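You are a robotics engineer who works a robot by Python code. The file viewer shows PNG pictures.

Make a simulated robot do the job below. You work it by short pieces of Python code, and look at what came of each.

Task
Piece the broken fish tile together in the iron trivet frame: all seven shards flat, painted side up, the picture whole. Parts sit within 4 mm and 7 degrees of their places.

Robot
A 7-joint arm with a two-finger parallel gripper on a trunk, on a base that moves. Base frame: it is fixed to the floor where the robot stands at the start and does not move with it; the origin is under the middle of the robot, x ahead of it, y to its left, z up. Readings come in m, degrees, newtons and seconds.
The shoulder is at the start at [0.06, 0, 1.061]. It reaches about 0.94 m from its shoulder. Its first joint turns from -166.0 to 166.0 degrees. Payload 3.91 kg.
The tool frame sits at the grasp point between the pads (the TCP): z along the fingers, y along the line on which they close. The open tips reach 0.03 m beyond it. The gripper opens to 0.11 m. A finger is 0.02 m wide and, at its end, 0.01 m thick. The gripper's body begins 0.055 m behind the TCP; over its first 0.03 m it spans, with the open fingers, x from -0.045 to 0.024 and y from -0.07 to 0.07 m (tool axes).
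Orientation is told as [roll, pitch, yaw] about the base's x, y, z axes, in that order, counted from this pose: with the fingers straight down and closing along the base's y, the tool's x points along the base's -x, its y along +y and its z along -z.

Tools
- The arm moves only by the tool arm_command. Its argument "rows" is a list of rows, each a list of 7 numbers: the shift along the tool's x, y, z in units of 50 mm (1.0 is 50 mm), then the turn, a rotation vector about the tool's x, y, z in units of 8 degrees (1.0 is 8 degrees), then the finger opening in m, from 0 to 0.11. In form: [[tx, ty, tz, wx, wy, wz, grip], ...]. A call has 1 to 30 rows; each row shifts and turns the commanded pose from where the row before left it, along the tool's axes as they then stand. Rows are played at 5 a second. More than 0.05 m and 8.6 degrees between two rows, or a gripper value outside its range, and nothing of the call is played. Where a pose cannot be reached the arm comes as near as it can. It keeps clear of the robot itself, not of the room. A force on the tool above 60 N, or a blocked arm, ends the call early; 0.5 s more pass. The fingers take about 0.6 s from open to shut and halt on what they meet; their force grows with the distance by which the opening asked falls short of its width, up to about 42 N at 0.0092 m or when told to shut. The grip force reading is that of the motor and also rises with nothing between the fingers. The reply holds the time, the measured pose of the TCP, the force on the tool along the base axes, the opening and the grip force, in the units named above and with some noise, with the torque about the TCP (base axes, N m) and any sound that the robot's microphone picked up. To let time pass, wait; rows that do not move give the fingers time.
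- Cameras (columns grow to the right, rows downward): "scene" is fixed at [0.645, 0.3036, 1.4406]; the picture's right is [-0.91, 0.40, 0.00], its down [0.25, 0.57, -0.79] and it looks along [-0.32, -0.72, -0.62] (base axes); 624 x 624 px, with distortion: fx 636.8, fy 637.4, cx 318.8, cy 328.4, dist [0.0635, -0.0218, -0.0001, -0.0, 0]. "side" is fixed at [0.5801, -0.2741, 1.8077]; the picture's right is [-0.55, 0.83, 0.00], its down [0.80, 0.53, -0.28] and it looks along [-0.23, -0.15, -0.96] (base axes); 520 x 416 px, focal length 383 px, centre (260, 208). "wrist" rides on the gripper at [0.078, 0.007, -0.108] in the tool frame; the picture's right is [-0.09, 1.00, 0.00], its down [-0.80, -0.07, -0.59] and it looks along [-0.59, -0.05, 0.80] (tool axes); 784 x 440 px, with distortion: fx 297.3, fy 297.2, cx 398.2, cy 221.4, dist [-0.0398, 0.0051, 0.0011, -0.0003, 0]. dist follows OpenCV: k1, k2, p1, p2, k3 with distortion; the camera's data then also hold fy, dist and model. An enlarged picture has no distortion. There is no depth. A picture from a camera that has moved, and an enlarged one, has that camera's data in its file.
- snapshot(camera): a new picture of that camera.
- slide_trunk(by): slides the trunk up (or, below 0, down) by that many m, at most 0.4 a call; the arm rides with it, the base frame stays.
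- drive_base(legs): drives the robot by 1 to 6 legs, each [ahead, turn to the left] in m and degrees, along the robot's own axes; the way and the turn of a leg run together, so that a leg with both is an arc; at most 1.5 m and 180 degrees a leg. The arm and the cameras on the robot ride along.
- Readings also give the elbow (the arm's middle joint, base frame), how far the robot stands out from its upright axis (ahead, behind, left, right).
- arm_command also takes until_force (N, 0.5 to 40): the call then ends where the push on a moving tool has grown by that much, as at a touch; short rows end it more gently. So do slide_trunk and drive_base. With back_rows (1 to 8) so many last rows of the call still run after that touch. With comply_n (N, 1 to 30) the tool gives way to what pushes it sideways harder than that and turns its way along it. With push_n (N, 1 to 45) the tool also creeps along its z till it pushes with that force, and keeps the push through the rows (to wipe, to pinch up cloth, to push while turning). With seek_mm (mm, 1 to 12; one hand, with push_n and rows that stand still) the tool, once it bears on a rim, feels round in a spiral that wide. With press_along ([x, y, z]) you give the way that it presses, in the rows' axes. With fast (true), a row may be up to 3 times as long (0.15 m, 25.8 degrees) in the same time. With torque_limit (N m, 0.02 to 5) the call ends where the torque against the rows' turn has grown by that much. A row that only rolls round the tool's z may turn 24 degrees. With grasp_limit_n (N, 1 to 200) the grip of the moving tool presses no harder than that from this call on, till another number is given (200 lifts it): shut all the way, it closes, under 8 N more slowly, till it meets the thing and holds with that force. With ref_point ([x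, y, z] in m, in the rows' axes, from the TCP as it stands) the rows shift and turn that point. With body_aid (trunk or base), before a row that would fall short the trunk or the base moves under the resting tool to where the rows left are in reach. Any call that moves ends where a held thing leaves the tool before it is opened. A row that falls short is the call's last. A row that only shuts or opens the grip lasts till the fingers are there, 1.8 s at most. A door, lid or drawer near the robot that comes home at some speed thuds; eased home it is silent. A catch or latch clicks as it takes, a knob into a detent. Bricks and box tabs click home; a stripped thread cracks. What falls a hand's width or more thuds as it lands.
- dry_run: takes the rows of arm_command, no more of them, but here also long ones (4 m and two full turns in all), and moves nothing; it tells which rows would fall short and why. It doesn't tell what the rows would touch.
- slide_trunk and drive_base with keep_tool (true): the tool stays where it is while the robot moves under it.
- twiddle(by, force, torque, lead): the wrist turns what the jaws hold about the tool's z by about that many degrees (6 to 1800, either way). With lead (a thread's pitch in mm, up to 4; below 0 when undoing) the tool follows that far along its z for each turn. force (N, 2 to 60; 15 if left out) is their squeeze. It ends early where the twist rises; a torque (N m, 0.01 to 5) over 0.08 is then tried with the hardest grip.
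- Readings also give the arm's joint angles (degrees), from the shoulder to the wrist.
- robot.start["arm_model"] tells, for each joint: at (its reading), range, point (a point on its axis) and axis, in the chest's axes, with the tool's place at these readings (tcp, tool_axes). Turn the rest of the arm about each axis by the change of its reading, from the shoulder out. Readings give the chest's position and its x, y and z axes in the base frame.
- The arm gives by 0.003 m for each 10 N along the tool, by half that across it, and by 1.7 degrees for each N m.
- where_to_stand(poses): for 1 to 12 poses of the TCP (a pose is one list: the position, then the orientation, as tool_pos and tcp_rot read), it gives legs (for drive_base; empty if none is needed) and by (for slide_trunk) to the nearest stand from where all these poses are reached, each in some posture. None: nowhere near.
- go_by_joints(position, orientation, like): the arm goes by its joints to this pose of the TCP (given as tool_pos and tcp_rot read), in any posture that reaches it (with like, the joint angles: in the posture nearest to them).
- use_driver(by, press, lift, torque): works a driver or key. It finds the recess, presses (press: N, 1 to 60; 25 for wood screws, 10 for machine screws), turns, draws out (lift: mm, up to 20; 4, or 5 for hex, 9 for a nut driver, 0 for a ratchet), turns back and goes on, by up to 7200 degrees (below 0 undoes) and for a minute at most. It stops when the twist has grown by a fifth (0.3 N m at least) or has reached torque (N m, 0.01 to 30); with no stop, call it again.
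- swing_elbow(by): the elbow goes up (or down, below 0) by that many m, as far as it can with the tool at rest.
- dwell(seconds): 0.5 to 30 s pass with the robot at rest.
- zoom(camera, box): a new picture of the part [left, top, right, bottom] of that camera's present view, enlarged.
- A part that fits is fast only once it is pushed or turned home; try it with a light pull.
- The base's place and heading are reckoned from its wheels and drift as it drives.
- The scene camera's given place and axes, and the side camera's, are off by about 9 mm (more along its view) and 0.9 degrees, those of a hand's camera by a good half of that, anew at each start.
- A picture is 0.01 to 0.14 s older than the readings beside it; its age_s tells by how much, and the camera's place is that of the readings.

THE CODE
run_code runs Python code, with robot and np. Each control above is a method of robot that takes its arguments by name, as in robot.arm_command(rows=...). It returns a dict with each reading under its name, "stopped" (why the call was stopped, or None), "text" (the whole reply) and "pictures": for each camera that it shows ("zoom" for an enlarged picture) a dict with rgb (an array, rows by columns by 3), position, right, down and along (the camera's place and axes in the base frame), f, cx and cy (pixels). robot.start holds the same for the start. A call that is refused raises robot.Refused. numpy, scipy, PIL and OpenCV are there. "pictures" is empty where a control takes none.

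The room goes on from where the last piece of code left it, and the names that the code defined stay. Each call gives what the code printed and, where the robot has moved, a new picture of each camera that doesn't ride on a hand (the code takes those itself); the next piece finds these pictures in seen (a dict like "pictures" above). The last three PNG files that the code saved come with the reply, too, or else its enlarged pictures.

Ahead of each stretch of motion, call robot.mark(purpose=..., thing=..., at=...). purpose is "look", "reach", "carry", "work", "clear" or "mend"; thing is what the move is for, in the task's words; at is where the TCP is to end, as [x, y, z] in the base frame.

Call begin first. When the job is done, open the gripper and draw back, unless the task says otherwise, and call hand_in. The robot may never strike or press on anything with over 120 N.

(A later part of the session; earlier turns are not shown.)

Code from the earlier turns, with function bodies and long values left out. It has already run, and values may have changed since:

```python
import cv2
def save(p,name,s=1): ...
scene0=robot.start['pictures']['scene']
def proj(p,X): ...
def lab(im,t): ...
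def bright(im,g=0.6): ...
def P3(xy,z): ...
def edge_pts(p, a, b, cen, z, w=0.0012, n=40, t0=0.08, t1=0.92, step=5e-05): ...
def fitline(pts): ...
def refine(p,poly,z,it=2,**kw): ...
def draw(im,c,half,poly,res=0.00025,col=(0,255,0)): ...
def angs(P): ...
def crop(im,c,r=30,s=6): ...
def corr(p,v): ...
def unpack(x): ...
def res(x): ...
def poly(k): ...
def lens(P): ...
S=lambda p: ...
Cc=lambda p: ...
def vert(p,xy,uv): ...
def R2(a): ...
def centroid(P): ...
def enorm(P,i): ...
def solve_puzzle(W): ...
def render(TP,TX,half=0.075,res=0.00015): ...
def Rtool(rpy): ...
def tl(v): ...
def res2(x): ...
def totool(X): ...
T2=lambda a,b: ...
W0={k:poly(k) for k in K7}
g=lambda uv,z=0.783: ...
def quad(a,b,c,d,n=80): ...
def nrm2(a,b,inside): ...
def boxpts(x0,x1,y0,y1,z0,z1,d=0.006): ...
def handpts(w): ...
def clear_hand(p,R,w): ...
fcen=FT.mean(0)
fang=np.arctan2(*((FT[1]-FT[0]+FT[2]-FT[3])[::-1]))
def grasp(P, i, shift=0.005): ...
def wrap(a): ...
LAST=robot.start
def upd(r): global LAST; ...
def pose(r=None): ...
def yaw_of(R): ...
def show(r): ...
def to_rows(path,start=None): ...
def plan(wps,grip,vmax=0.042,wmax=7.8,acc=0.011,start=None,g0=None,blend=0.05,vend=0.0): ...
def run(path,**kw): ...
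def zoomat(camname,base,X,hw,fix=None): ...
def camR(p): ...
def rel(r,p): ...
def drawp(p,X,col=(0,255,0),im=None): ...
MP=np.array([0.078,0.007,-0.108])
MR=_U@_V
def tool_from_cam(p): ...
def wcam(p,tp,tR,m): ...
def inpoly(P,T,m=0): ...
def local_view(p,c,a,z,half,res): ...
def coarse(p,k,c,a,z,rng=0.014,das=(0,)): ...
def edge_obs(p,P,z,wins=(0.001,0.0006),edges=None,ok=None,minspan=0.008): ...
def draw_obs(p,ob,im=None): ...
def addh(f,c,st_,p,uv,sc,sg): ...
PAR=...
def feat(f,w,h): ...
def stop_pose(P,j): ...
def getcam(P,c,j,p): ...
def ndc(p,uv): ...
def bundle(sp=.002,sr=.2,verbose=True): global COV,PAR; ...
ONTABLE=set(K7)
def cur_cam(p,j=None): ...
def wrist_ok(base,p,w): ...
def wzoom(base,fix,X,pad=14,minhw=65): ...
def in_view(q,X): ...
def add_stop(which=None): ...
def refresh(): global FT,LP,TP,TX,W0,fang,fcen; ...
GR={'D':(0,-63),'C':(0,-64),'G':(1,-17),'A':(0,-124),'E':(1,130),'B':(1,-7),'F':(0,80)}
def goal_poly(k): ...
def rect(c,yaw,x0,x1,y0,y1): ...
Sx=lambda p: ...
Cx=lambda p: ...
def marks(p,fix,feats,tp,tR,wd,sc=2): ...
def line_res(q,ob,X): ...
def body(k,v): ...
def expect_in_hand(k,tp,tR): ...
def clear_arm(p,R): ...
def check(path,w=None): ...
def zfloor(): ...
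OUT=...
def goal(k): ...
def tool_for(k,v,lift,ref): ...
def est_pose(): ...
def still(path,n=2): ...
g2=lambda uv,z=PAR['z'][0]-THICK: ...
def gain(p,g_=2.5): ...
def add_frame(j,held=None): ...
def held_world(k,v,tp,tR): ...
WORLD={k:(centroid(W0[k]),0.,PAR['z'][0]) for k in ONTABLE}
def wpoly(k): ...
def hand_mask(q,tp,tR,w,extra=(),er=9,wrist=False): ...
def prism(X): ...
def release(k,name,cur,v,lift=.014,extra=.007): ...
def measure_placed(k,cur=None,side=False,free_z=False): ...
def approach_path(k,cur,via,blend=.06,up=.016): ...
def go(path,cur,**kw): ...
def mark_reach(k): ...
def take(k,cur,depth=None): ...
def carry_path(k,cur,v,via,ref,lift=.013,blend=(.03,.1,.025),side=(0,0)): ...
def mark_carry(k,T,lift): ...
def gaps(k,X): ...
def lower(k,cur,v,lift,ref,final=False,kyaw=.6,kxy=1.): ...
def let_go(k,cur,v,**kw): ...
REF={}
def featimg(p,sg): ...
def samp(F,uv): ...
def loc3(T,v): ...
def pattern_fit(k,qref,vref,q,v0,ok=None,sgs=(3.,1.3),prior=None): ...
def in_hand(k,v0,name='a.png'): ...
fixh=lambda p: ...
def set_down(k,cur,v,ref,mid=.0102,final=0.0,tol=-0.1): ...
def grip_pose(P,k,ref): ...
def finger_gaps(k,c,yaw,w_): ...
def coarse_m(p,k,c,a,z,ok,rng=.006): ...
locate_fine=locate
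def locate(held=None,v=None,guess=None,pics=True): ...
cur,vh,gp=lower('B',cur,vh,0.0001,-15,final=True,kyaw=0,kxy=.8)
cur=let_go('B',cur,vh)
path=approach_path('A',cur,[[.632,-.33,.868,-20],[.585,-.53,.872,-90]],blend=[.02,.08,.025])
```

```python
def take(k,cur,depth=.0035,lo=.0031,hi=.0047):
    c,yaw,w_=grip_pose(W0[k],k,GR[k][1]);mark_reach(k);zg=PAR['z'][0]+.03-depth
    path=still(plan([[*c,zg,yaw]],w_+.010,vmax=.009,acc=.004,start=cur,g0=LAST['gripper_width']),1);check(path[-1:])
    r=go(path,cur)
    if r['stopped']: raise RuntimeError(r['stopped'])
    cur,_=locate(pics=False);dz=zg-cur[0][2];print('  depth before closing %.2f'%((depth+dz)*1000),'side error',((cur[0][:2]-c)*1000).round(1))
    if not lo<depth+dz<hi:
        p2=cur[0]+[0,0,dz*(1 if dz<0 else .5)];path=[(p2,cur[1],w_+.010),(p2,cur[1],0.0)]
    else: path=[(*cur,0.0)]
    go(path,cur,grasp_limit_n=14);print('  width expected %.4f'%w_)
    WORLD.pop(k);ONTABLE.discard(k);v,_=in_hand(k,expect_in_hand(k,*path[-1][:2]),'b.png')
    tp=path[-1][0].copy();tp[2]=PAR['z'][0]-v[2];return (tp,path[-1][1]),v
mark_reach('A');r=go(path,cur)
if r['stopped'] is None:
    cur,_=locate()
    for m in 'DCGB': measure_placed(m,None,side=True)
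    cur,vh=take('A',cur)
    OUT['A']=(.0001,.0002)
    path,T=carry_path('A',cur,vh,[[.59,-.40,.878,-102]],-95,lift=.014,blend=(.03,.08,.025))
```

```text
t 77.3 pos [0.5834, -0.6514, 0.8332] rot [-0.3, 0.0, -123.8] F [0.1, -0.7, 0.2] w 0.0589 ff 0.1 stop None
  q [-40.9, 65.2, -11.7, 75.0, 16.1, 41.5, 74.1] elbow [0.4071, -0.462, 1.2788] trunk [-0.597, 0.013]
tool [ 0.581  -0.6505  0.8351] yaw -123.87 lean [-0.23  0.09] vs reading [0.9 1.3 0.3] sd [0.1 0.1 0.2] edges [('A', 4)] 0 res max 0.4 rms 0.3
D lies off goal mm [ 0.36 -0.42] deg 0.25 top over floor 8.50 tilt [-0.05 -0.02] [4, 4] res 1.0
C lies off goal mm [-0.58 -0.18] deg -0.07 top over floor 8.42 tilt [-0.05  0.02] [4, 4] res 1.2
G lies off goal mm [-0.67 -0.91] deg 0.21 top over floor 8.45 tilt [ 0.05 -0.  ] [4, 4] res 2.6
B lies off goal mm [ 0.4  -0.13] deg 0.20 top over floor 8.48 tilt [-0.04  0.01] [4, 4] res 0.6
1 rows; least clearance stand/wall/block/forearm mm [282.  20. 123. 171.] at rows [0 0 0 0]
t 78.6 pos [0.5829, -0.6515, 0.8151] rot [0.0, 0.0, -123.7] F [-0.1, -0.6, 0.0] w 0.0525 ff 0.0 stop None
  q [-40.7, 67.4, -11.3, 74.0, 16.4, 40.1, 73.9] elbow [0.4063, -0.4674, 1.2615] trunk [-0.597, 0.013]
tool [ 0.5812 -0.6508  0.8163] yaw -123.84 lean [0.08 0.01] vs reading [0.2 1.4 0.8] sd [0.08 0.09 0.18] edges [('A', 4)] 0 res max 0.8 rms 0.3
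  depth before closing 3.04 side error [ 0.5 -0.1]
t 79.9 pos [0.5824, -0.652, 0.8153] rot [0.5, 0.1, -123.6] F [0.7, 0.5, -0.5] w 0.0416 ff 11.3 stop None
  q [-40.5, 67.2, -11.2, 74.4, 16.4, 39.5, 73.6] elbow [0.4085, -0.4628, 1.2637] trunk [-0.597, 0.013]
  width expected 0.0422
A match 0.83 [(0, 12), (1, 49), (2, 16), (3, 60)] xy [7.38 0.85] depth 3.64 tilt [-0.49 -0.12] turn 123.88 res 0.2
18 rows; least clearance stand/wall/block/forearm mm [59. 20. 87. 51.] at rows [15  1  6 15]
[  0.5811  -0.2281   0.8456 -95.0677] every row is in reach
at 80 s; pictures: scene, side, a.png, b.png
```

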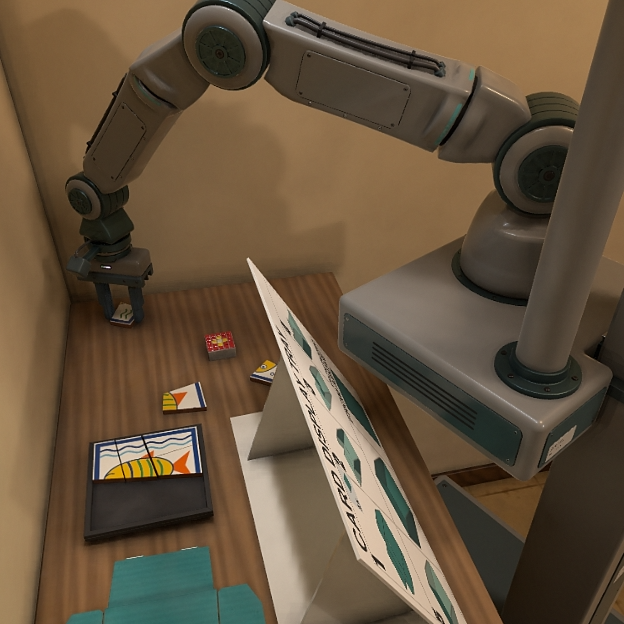

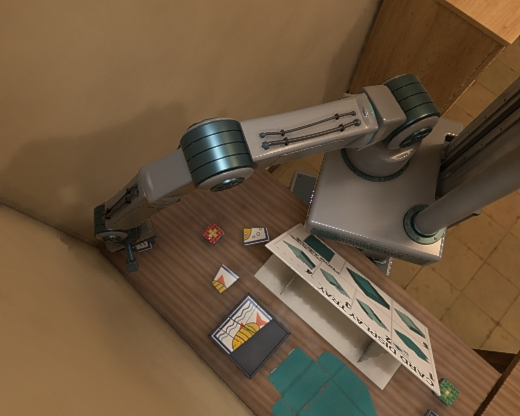

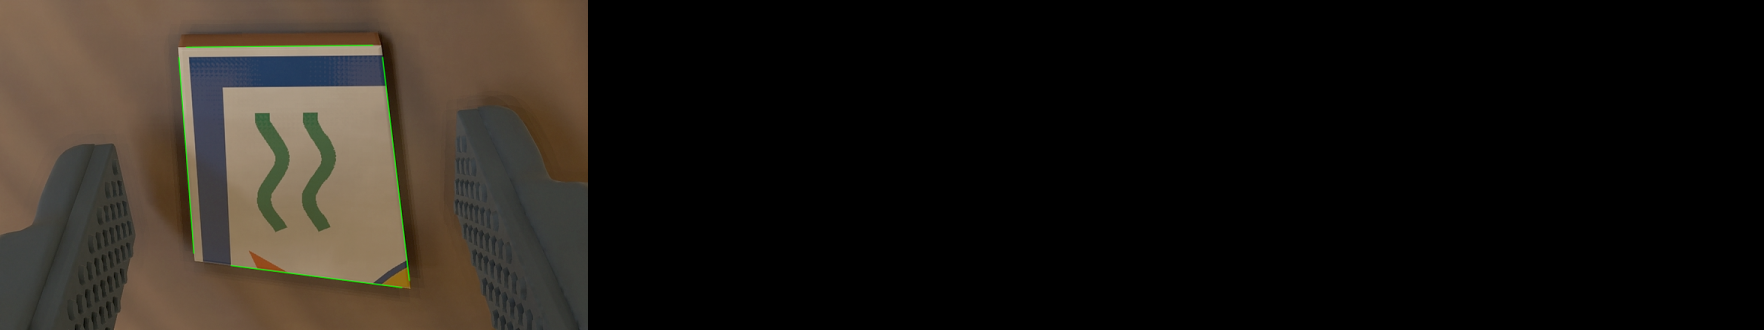

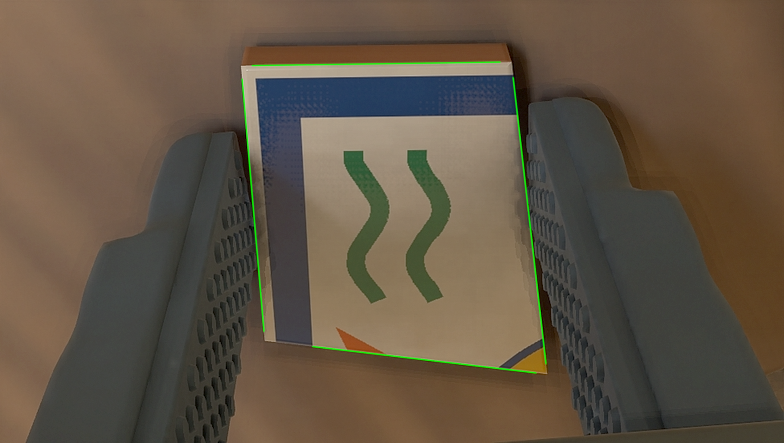

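```python
OUT['A']=(-.0003,.0002)
path,T=carry_path('A',cur,vh,[[.59,-.40,.878,-102]],-95,lift=.014,blend=(.03,.08,.025))
mark_carry('A',T,.014);go(path,cur)
cur,vh=locate('A',vh);gp=gaps('A',held_world('A',vh,*cur));print(gp)
cur,vh,gp=lower('A',cur,vh,.0066 if gp.get('G',9)>1.3 else .0102,-95,kyaw=.5,kxy=.85)
```

```text
18 rows; least clearance stand/wall/block/forearm mm [59. 20. 87. 51.] at rows [15  1  6 15]
[  0.5811  -0.2285   0.8456 -95.0677] every row is in reach
t 83.9 pos [0.5817, -0.23, 0.842] rot [0.2, -0.2, -94.9] F [0.5, 0.1, 0.3] w 0.0416 ff 11.6 stop None
  q [-82.8, 51.1, -6.9, 109.0, 14.8, 20.5, 86.2] elbow [0.4267, -0.2129, 1.3642] trunk [-0.597, 0.013]
no rough match
A in hand, change mm [ 0.32  0.   -0.56] deg [-0.26 -0.59  0.13] misfit 0.22
tool [ 0.5808 -0.23    0.8428] yaw -95.14 lean [ 0.24 -0.25] vs reading [-0.9  0.4  0.8] sd [0.15 0.21 0.24] edges [('G', 1), ('T', 1)] 1 res max 0.8 rms 0.4
  shard off goal mm [-0.23 -1.99] deg 0.06 bottom over floor [10.1 11.  11.2 10.4]
{'rim': 0.82, 'G': 0.35}
t 84.4 pos [0.5823, -0.2275, 0.8431] rot [0.2, -0.2, -94.9] F [-0.5, 0.2, 0.5] w 0.0416 ff 11.5 stop None
  q [-83.2, 51.1, -6.9, 109.0, 14.8, 20.6, 86.4] elbow [0.4223, -0.2103, 1.3635] trunk [-0.597, 0.013]
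no rough match
A in hand, change mm [ 0.49 -0.01 -0.86] deg [-0.09 -0.85  0.16] misfit 0.23
tool [ 0.5806 -0.2281  0.8437] yaw -95.07 lean [ 0.22 -0.21] vs reading [-0.1 -0.9 -0.7] sd [0.15 0.2  0.23] edges [('G', 1), ('T', 1)] 1 res max 0.7 rms 0.3
  shard off goal mm [-0.46 -0.22] deg 0.16 bottom over floor [10.6 11.7 11.7 10.8]
  gaps {'rim': 0.23, 'G': 1.99}
at 84 s; pictures: scene, side, a.png
```

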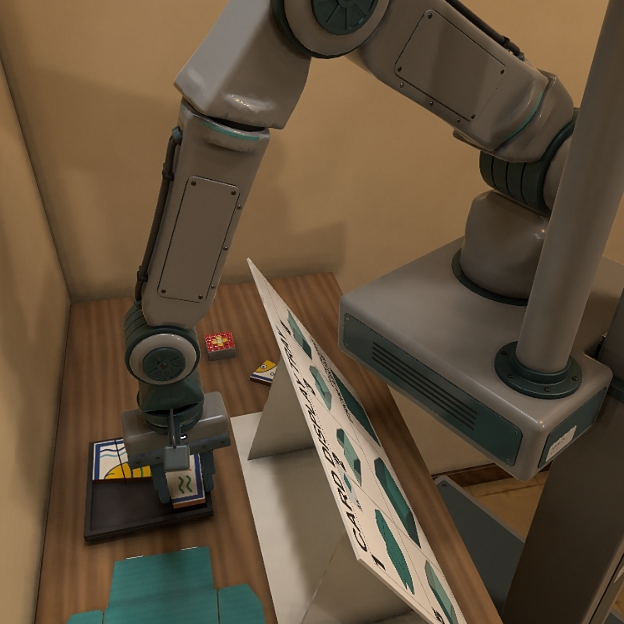

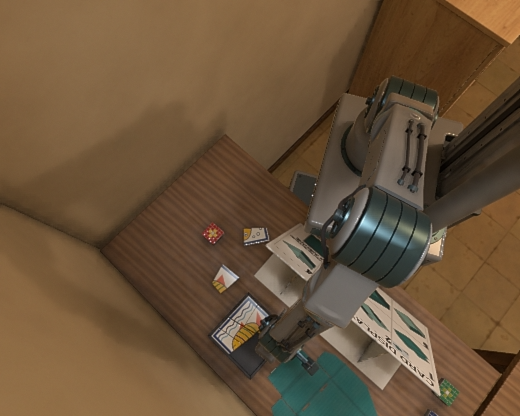

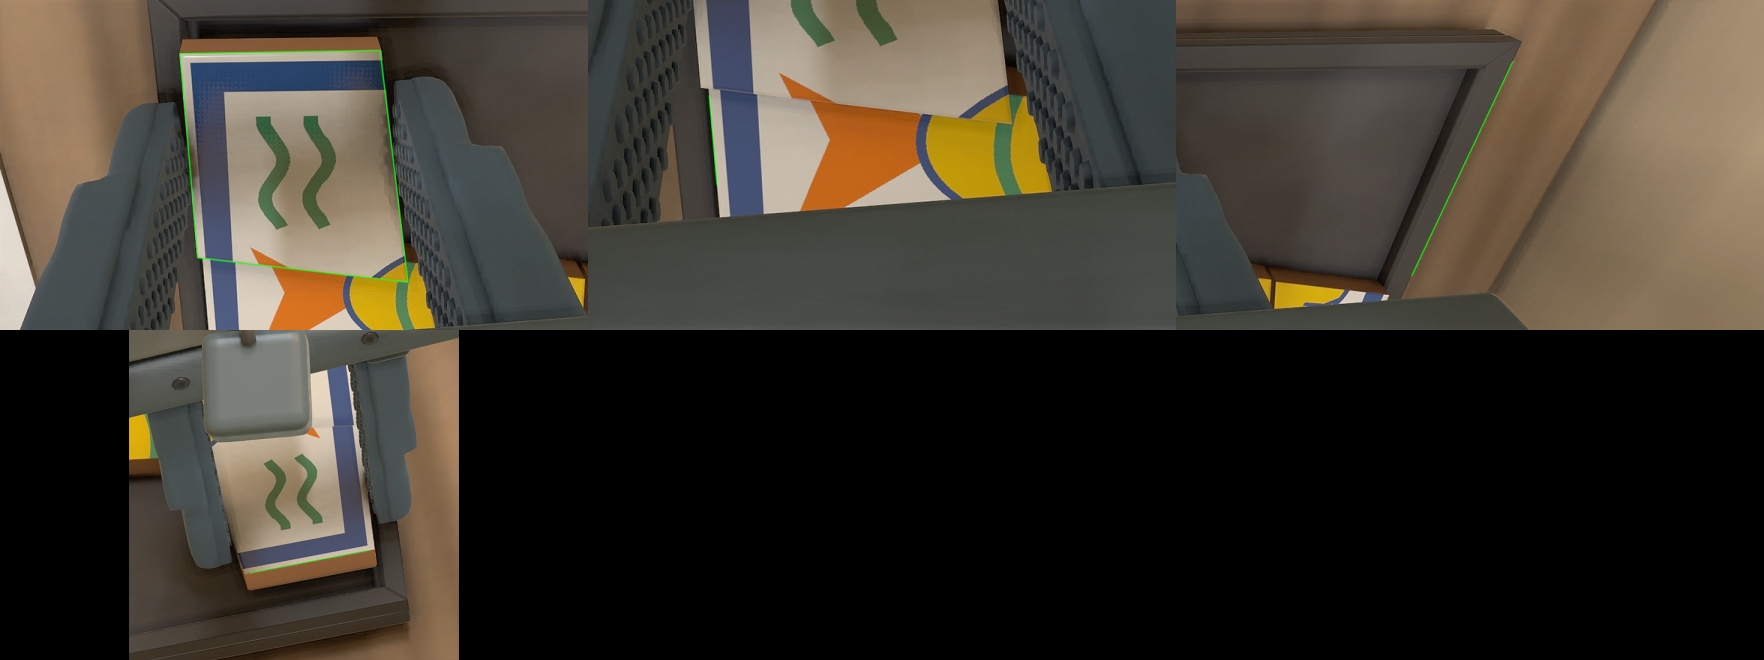

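```python
def sq(h,z): return P3(np.array([[-h,-h],[h,-h],[h,h],[-h,h]])@R2(fang).T+fcen,z)
def overlay(q,polys,g_=.6,sc=1.5):
    im=cv2.resize(bright(q['rgb'],g_),None,fx=sc,fy=sc,interpolation=cv2.INTER_CUBIC)
    for X,col in polys:
        for i in range(len(X)):
            Y=X[i]+np.linspace(0,1,41)[:,None]*(X[(i+1)%len(X)]-X[i]);Y=Y[(Y-q['position'])@q['along']>.03];u=(proj(q,Y)+.5)*sc-.5
            for a in u:
                if abs(a).max()<5000: cv2.circle(im,tuple(np.round(a*16).astype(int)),16,col,-1,cv2.LINE_AA,4)
    return im
def views(k,v,cur):
    tp,tR=cur;base=robot.snapshot(camera='wrist')['pictures']['wrist'];fix=lambda p:wcam(p,tp,tR,PAR['mount']);X=held_world(k,v,tp,tR)
    pl=[(X,(255,0,255)),(wpoly('T'),(0,255,0))]+[(wpoly(m),(0,255,255)) for m in WORLD if m not in ONTABLE]
    save(overlay(fix(wzoom(base,fix,X,pad=30)),pl,sc=2),'a.png');save(overlay(Cx(zoomat('scene',scene0,X-[0,0,.01],40,Cx)),pl,sc=2),'b.png')
    save(overlay(fix(wzoom(base,fix,wpoly('T')[2:3],pad=30)),pl,sc=1.5),'c.png')
views('A',REF['A'][1],cur)
```

```text
at 84 s; pictures: a.png, b.png, c.png
```

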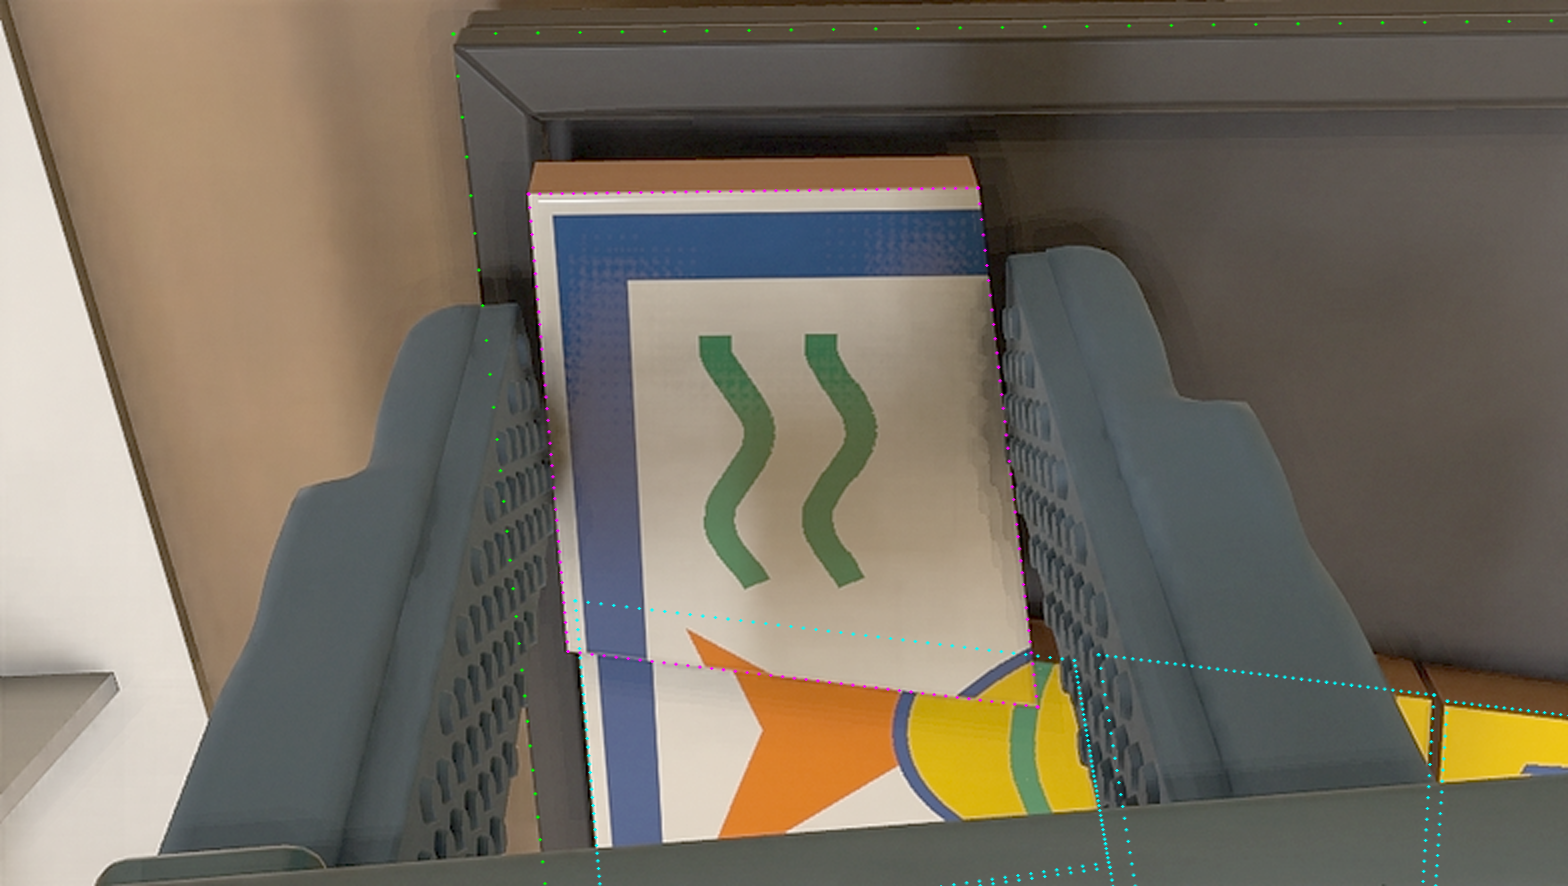

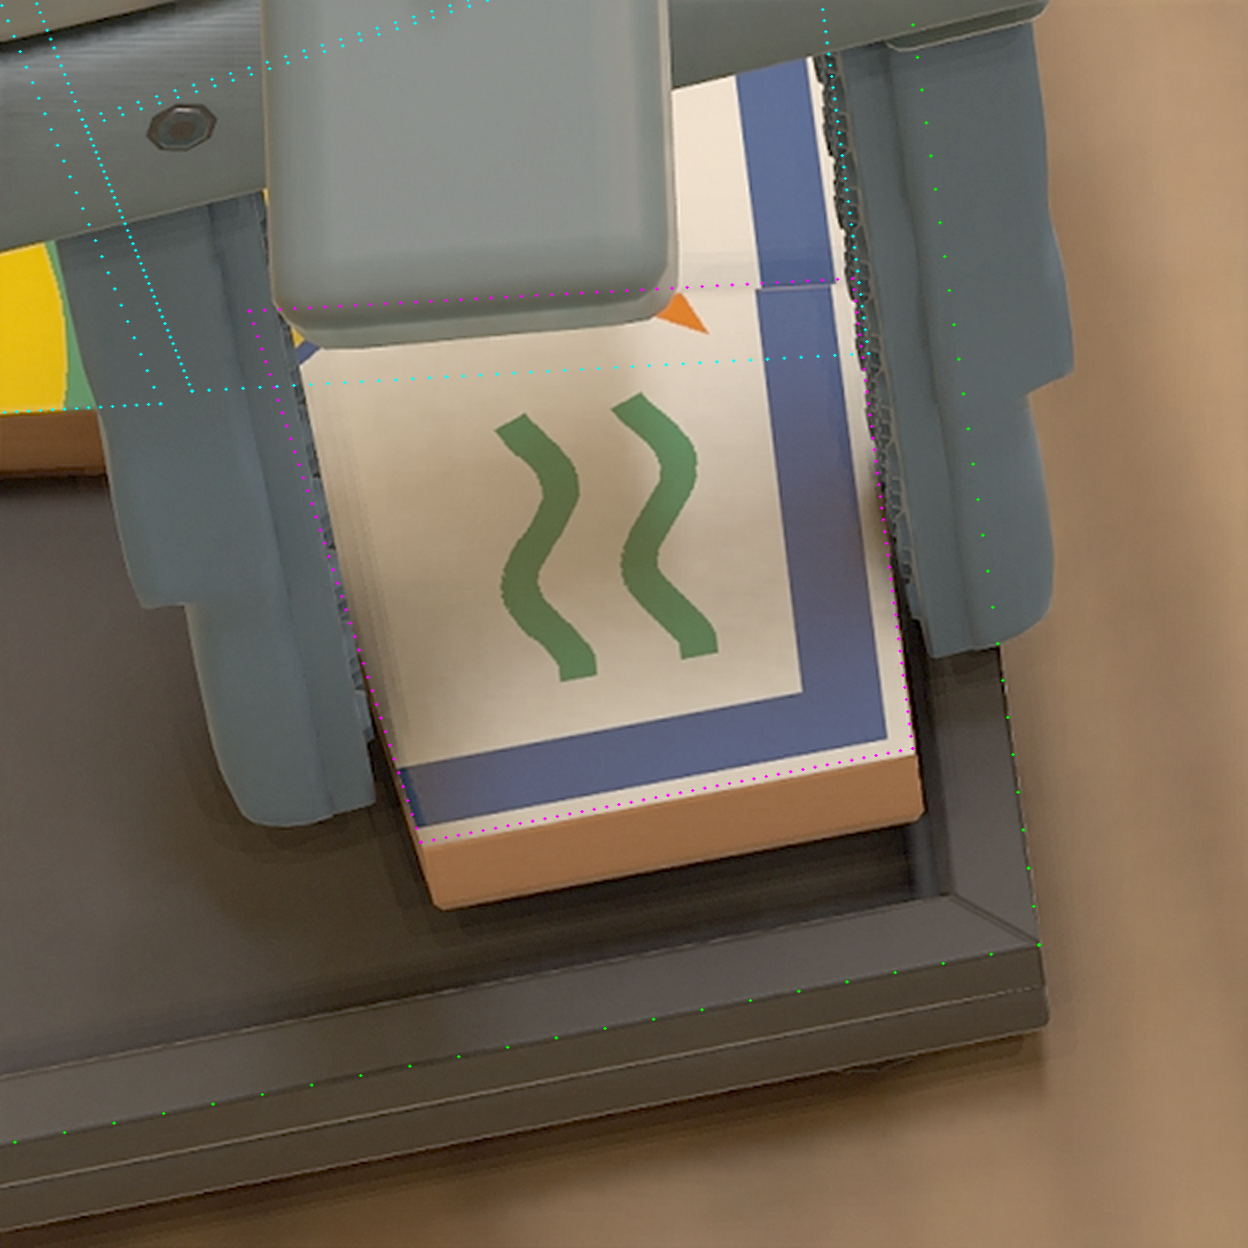

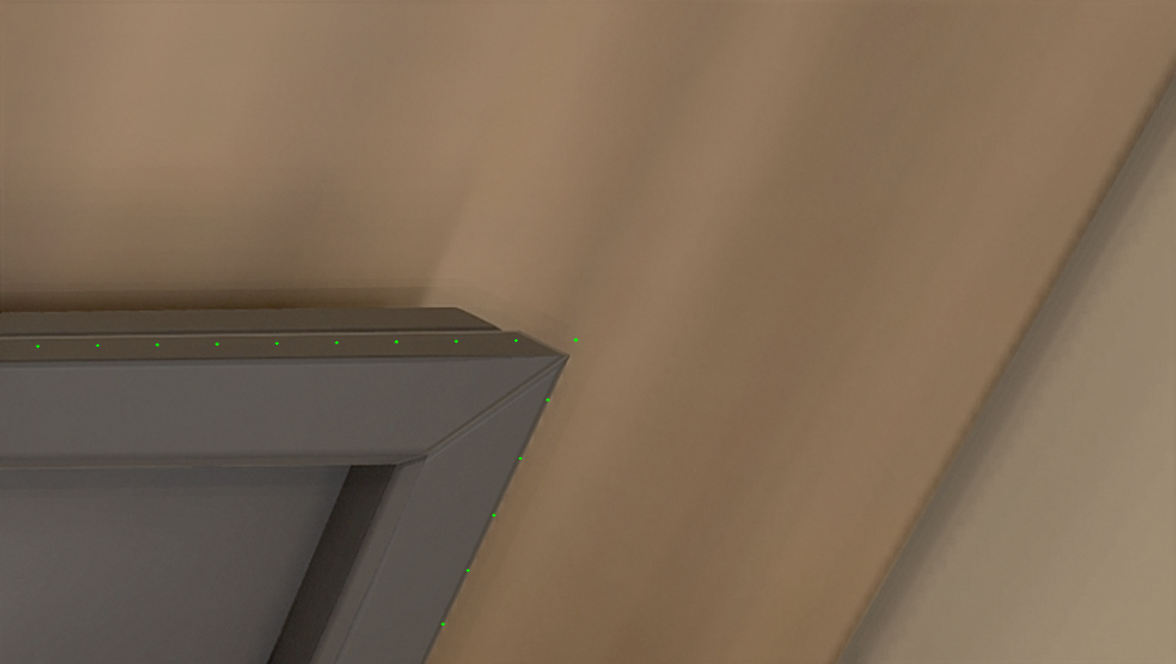

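```python
in_hand_pattern=in_hand
def in_hand(k,v0,name='a.png'):
    if k not in REF: return in_hand_pattern(k,v0,name)
    qr,vr=REF[k];v,(p,ob)=in_hand_pattern(k,vr,name)
    d=np.linalg.norm(proj(qr,body(k,v))-proj(qr,body(k,vr)),axis=1).max()/qr['f']*160
    print('  largest shift in the picture %.2f mm'%d)
    if d<.3: v=vr;X=proj(qr,body(k,v));ob=[(i,X[[i,(i+1)%4]],0) for i in range(4)]
    return v,(p,ob)
edge_pts0=edge_pts
def edge_pts(p,a,b,cen,z,w=0.0012,n=40,t0=0.08,t1=0.92,step=0.00005):
    if np.linalg.norm(b-a)>.1: n,t0,t1=130,.01,.99
    return edge_pts0(p,a,b,cen,z,w,n,t0,t1,step)
cur,vh=locate('A',REF['A'][1]);print(gaps('A',held_world('A',vh,*cur)))
views('A',vh,cur)
```

```text
no rough match
A in hand, change mm [ 0.16  0.01 -0.29] deg [-0.02 -0.28  0.1 ] misfit 0.23
  largest shift in the picture 0.10 mm
tool [ 0.5804 -0.2295  0.8436] yaw -95.16 lean [ 0.21 -0.24] vs reading [-0.3 -2.2 -0.8] sd [0.13 0.18 0.21] edges [('G', 1), ('T', 1), ('T', 1)] 1 res max 0.8 rms 0.5
  shard off goal mm [-0.57 -1.14] deg -0.09 bottom over floor [11.8 12.1 12.2 11.9]
{'rim': 0.35, 'G': 0.95}
at 84 s; pictures: a.png, b.png, c.png
```

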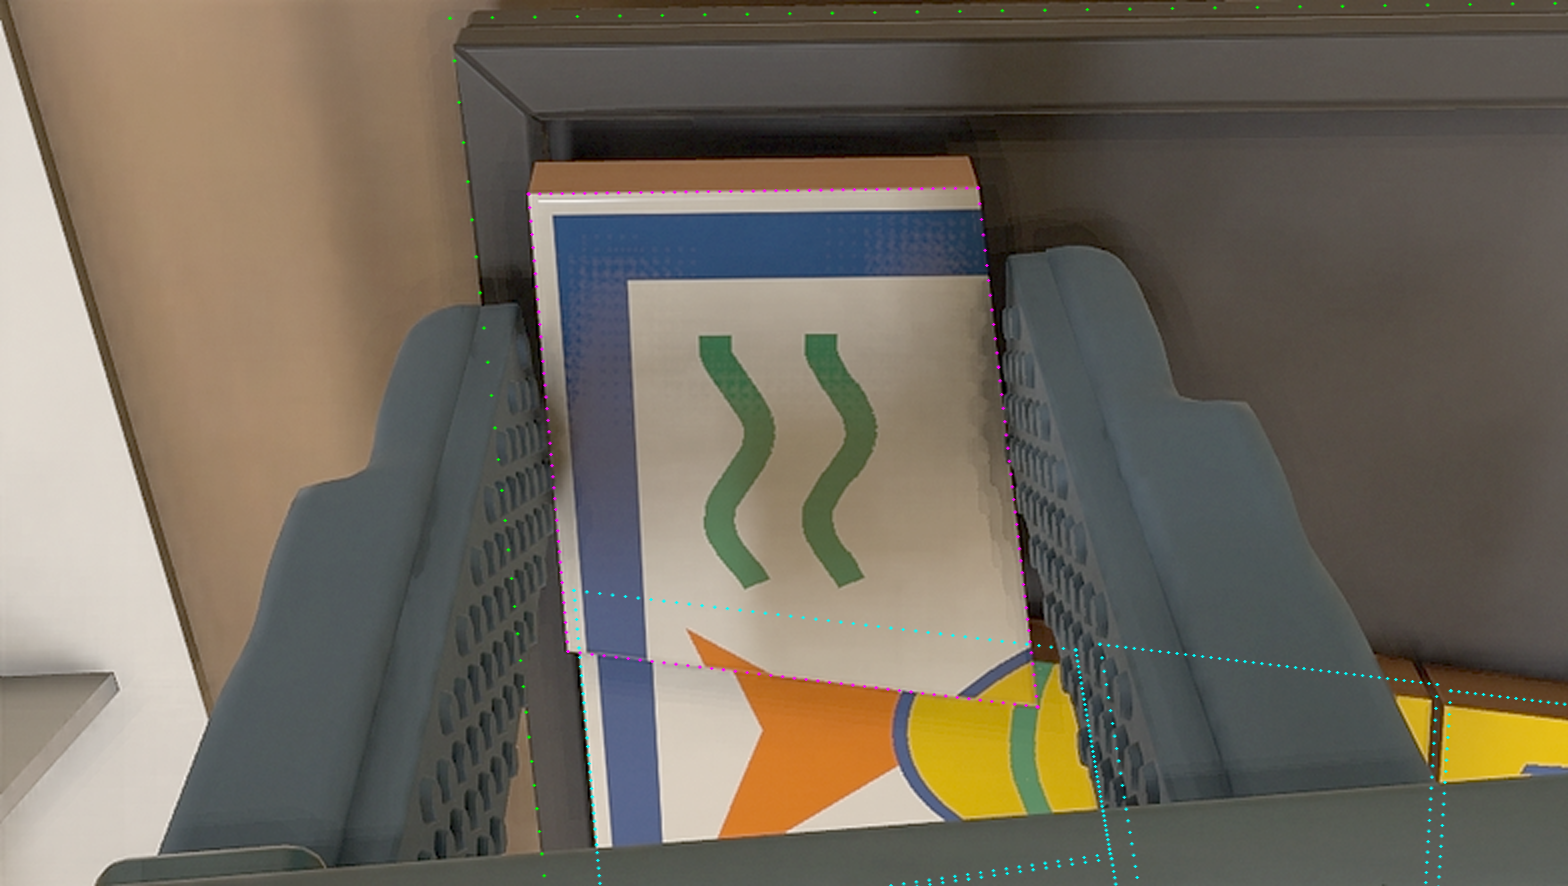

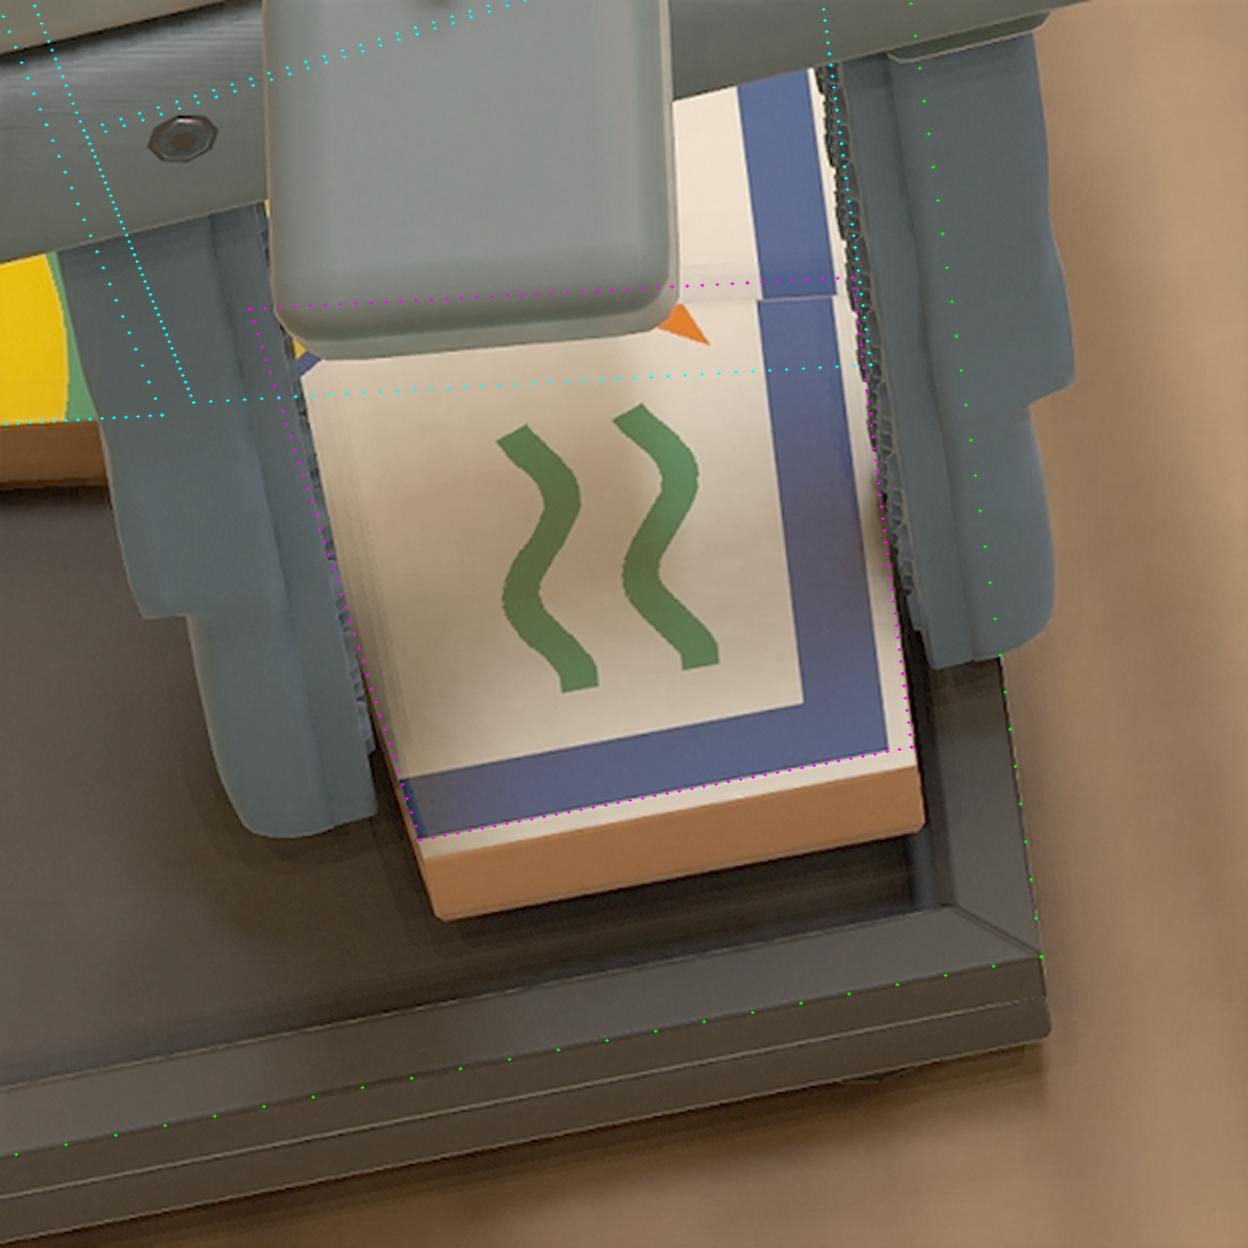

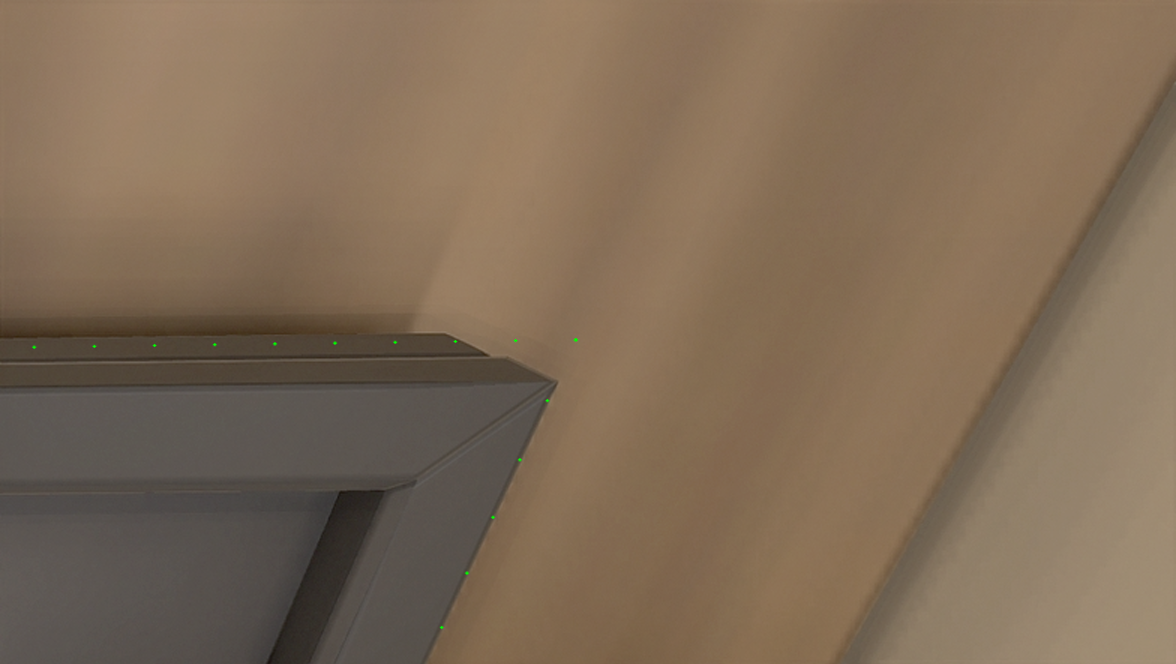

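```python
def locate(held=None,v=None,guess=None,pics=True):
    e0=est_pose();tp,tR=e0[0]+[-.0007,.0005,0],e0[1];base=robot.snapshot(camera='wrist')['pictures']['wrist'];w=LAST['gripper_width'];sh=[]
    fix=lambda p:wcam(p,tp,tR,PAR['mount']);ex=[prism(held_world(held,v,tp,tR))] if held else []
    for k in WORLD:
        X=wpoly(k)
        if in_view(fix(base),np.vstack([X,(X+np.roll(X,1,0))/2])).sum()<3: continue
        q=fix(wzoom(base,fix,X));c,a,z=WORLD[k];sc,c2,fr=coarse_m(q,k,c,a,z,hand_mask(q,tp,tR,w,ex,er=31,wrist=True))
        if sc>.7: sh.append(np.r_[c-c2,sc*fr/np.linalg.norm(X.mean(0)-q['position'])**3])
    if not sh and held:
        X=held_world(held,v,tp,tR);ps=Cx(zoomat('scene',scene0,X,40,Cx));c=centroid(X[:,:2])
        sc,c2,fr=coarse_m(ps,held,c,np.radians(yaw_of(tR))+v[5],X[:,2].mean(),hand_mask(ps,tp,tR,w,er=15));print('scene match',sc,fr,(c2-c)*1000)
        if sc>.6: sh.append(np.r_[c2-c,1])
    if sh:
        sh=np.array(sh);tp=tp+np.r_[sh[sh[:,2].argmax(),:2],0];return locate_fine(held,v,(tp,tR),pics)
    print('no rough match');return locate_fine(held,v,guess,pics)
cur,vh=locate('A',REF['A'][1]);print(gaps('A',held_world('A',vh,*cur)))
views('A',vh,cur)
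```

```text
scene match 0 0.08026394721055789 [0. 0.]
no rough match
A in hand, change mm [ 0.21  0.01 -0.37] deg [-0.16 -0.45  0.11] misfit 0.23
  largest shift in the picture 0.14 mm
tool [ 0.5804 -0.2295  0.8436] yaw -95.16 lean [ 0.21 -0.24] vs reading [-0.3 -2.2 -0.8] sd [0.13 0.18 0.21] edges [('G', 1), ('T', 1), ('T', 1)] 1 res max 0.8 rms 0.5
  shard off goal mm [-0.57 -1.14] deg -0.09 bottom over floor [11.8 12.1 12.2 11.9]
{'rim': 0.35, 'G': 0.95}
at 84 s; pictures: a.png, b.png, c.png
```

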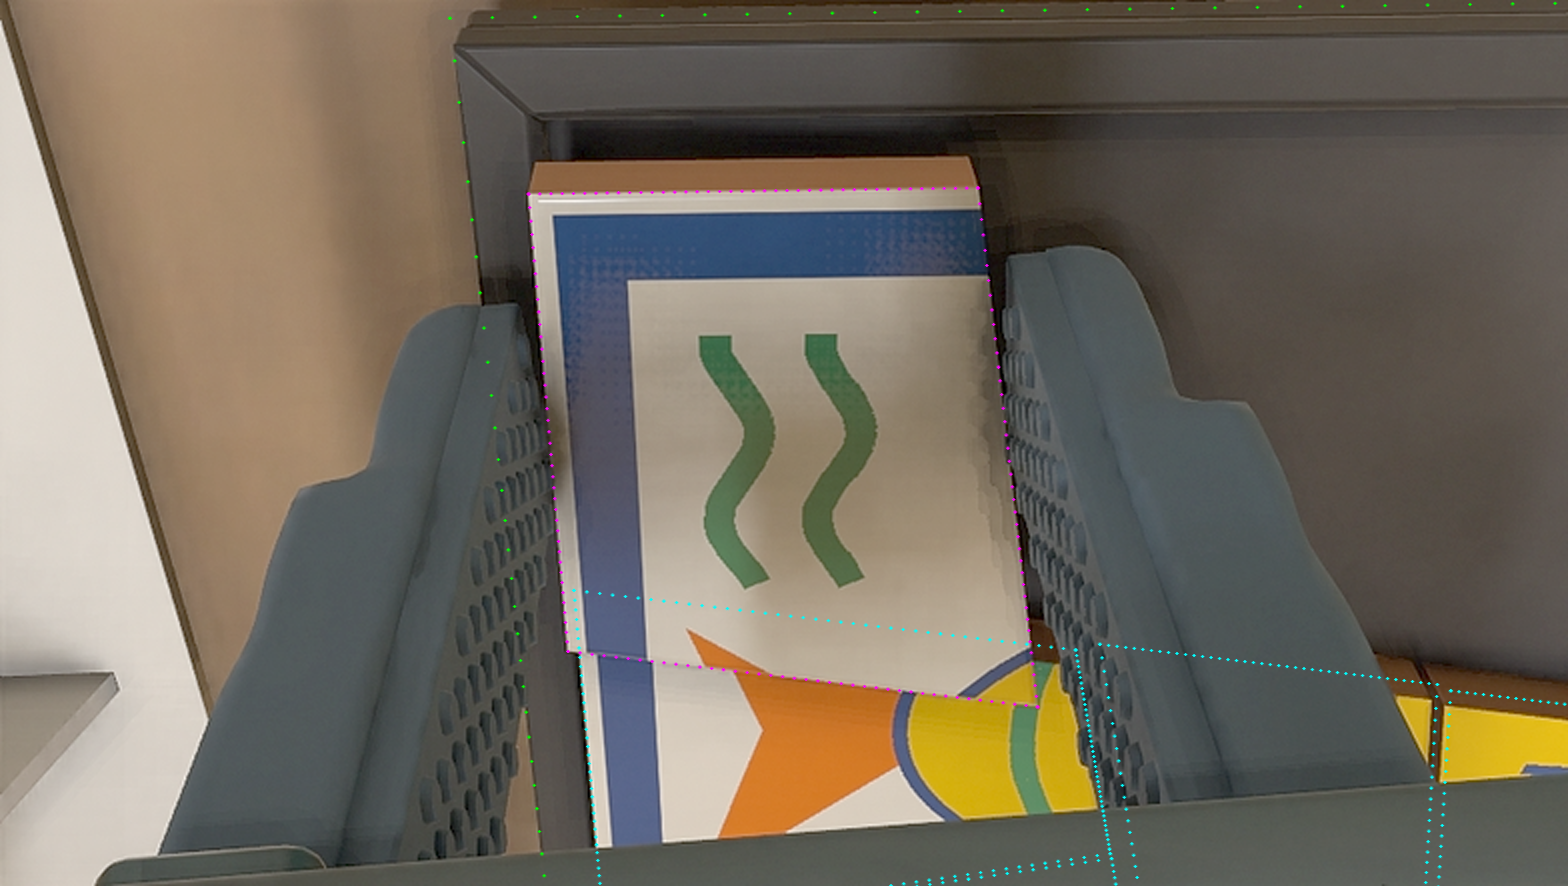

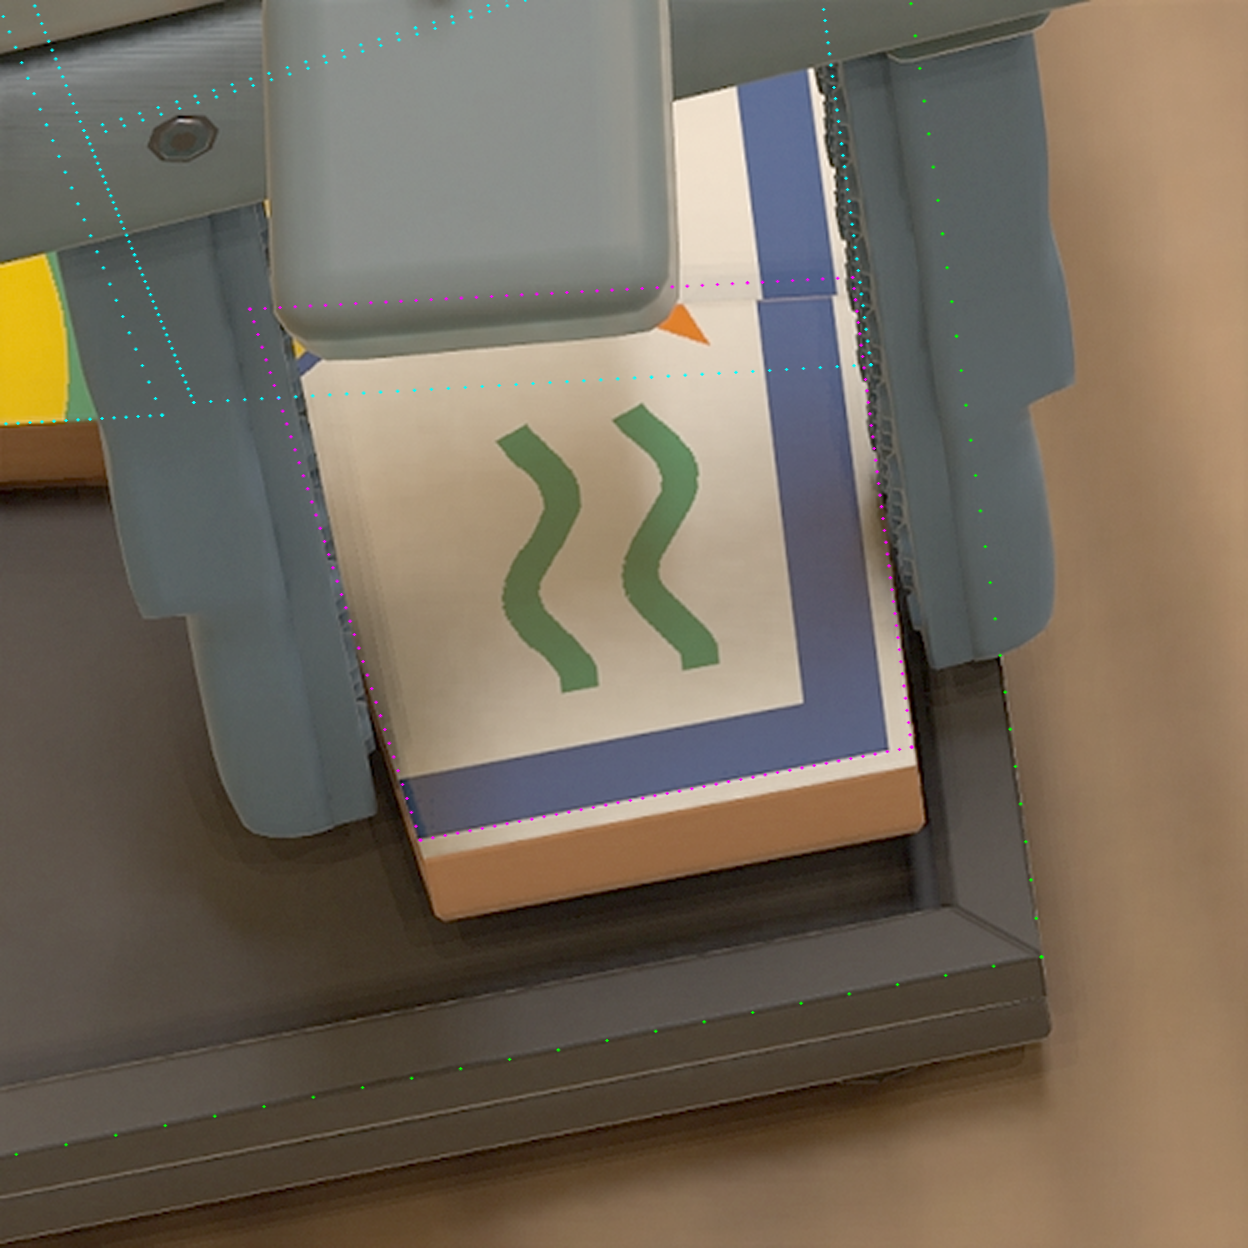

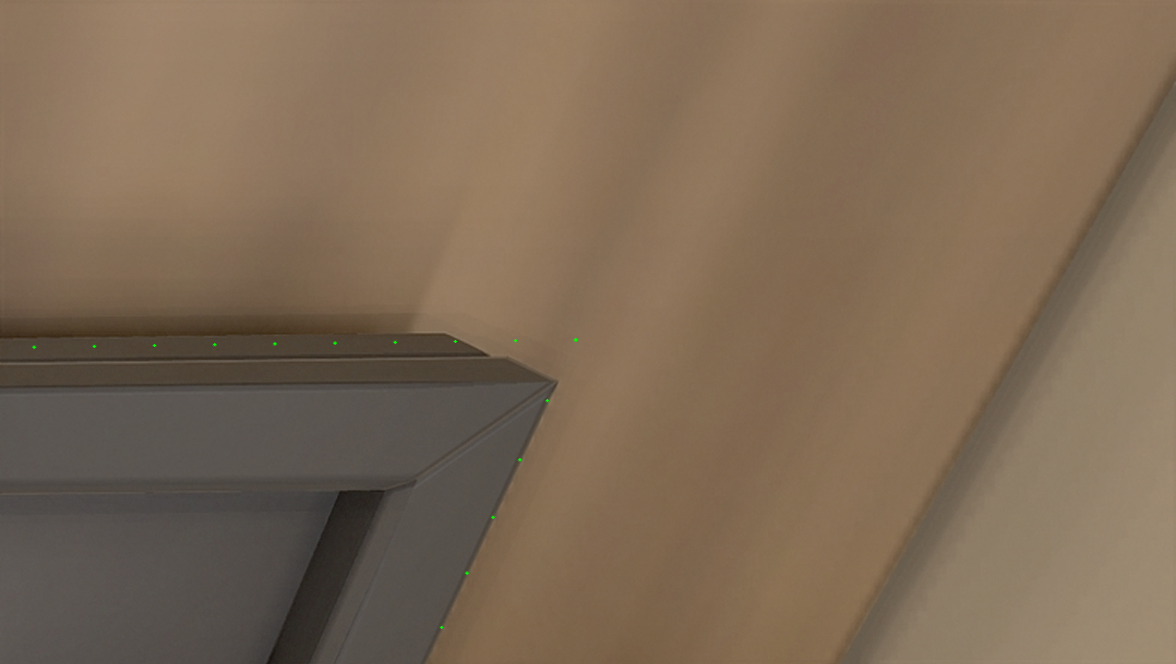

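```python
def hand_mask(q,tp,tR,w,extra=(),er=9,wrist=False):
    H,Wd=q['rgb'].shape[:2];m=np.ones((H,Wd),np.uint8);h=w/2+.0005
    bxs=[(-.0101,.0101,h,h+.0105,0,.0302),(-.0101,.0101,-h-.0105,-h,0,.0302),(-.0105,.0105,h,h+.016,-.055,0.006),(-.0105,.0105,-h-.016,-h,-.055,0.006),(-.024,.024,-.058,.058,-.1,-.054)]
    cor=lambda b:np.array([[x,y,z] for x in b[:2] for y in b[2:4] for z in b[4:]]);L=[]
    if not wrist:
        bxs+=[(-.046,-.02,-.017,.017,-.095,-.057),(.02,.08,-.007,.012,-.13,-.113),(-.042,.042,-.042,.042,-.25,-.1)]
        L=[MP+PAR['mount'][:3]+cor((-.015,.015,-.015,.015,-.03,.003))@MR.T]
    for X in [tp+Y@tR.T for Y in [cor(b) for b in bxs]+L]+list(extra):
        cv2.fillConvexPoly(m,cv2.convexHull(np.clip(proj(q,X),-2e4,2e4).astype(np.int32)),0)
    m=cv2.erode(m,np.ones((er,er),np.uint8))
    return lambda uv:m[np.clip(uv[:,1].astype(int),0,H-1),np.clip(uv[:,0].astype(int),0,Wd-1)]>0
cur,vh=locate('A',REF['A'][1]);print(gaps('A',held_world('A',vh,*cur)))
views('A',vh,cur)
```

```text
scene match 0.80561197 0.7704859028194361 [0.43791855 0.24130343]
A in hand, change mm [ 0.27  0.   -0.48] deg [-0.03 -0.51  0.12] misfit 0.23
  largest shift in the picture 0.15 mm
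tool [ 0.5806 -0.2278  0.8435] yaw -95.07 lean [ 0.28 -0.23] vs reading [-0.1 -0.5 -0.9] sd [0.1  0.19 0.23] edges [('G', 1), ('T', 1), ('T', 1)] 2 res max 1.4 rms 0.6
  shard off goal mm [-0.36  0.57] deg -0.00 bottom over floor [11.7 12.  12.1 11.8]
{'rim': 0.27, 'G': 2.67}
at 84 s; pictures: a.png, b.png, c.png
```

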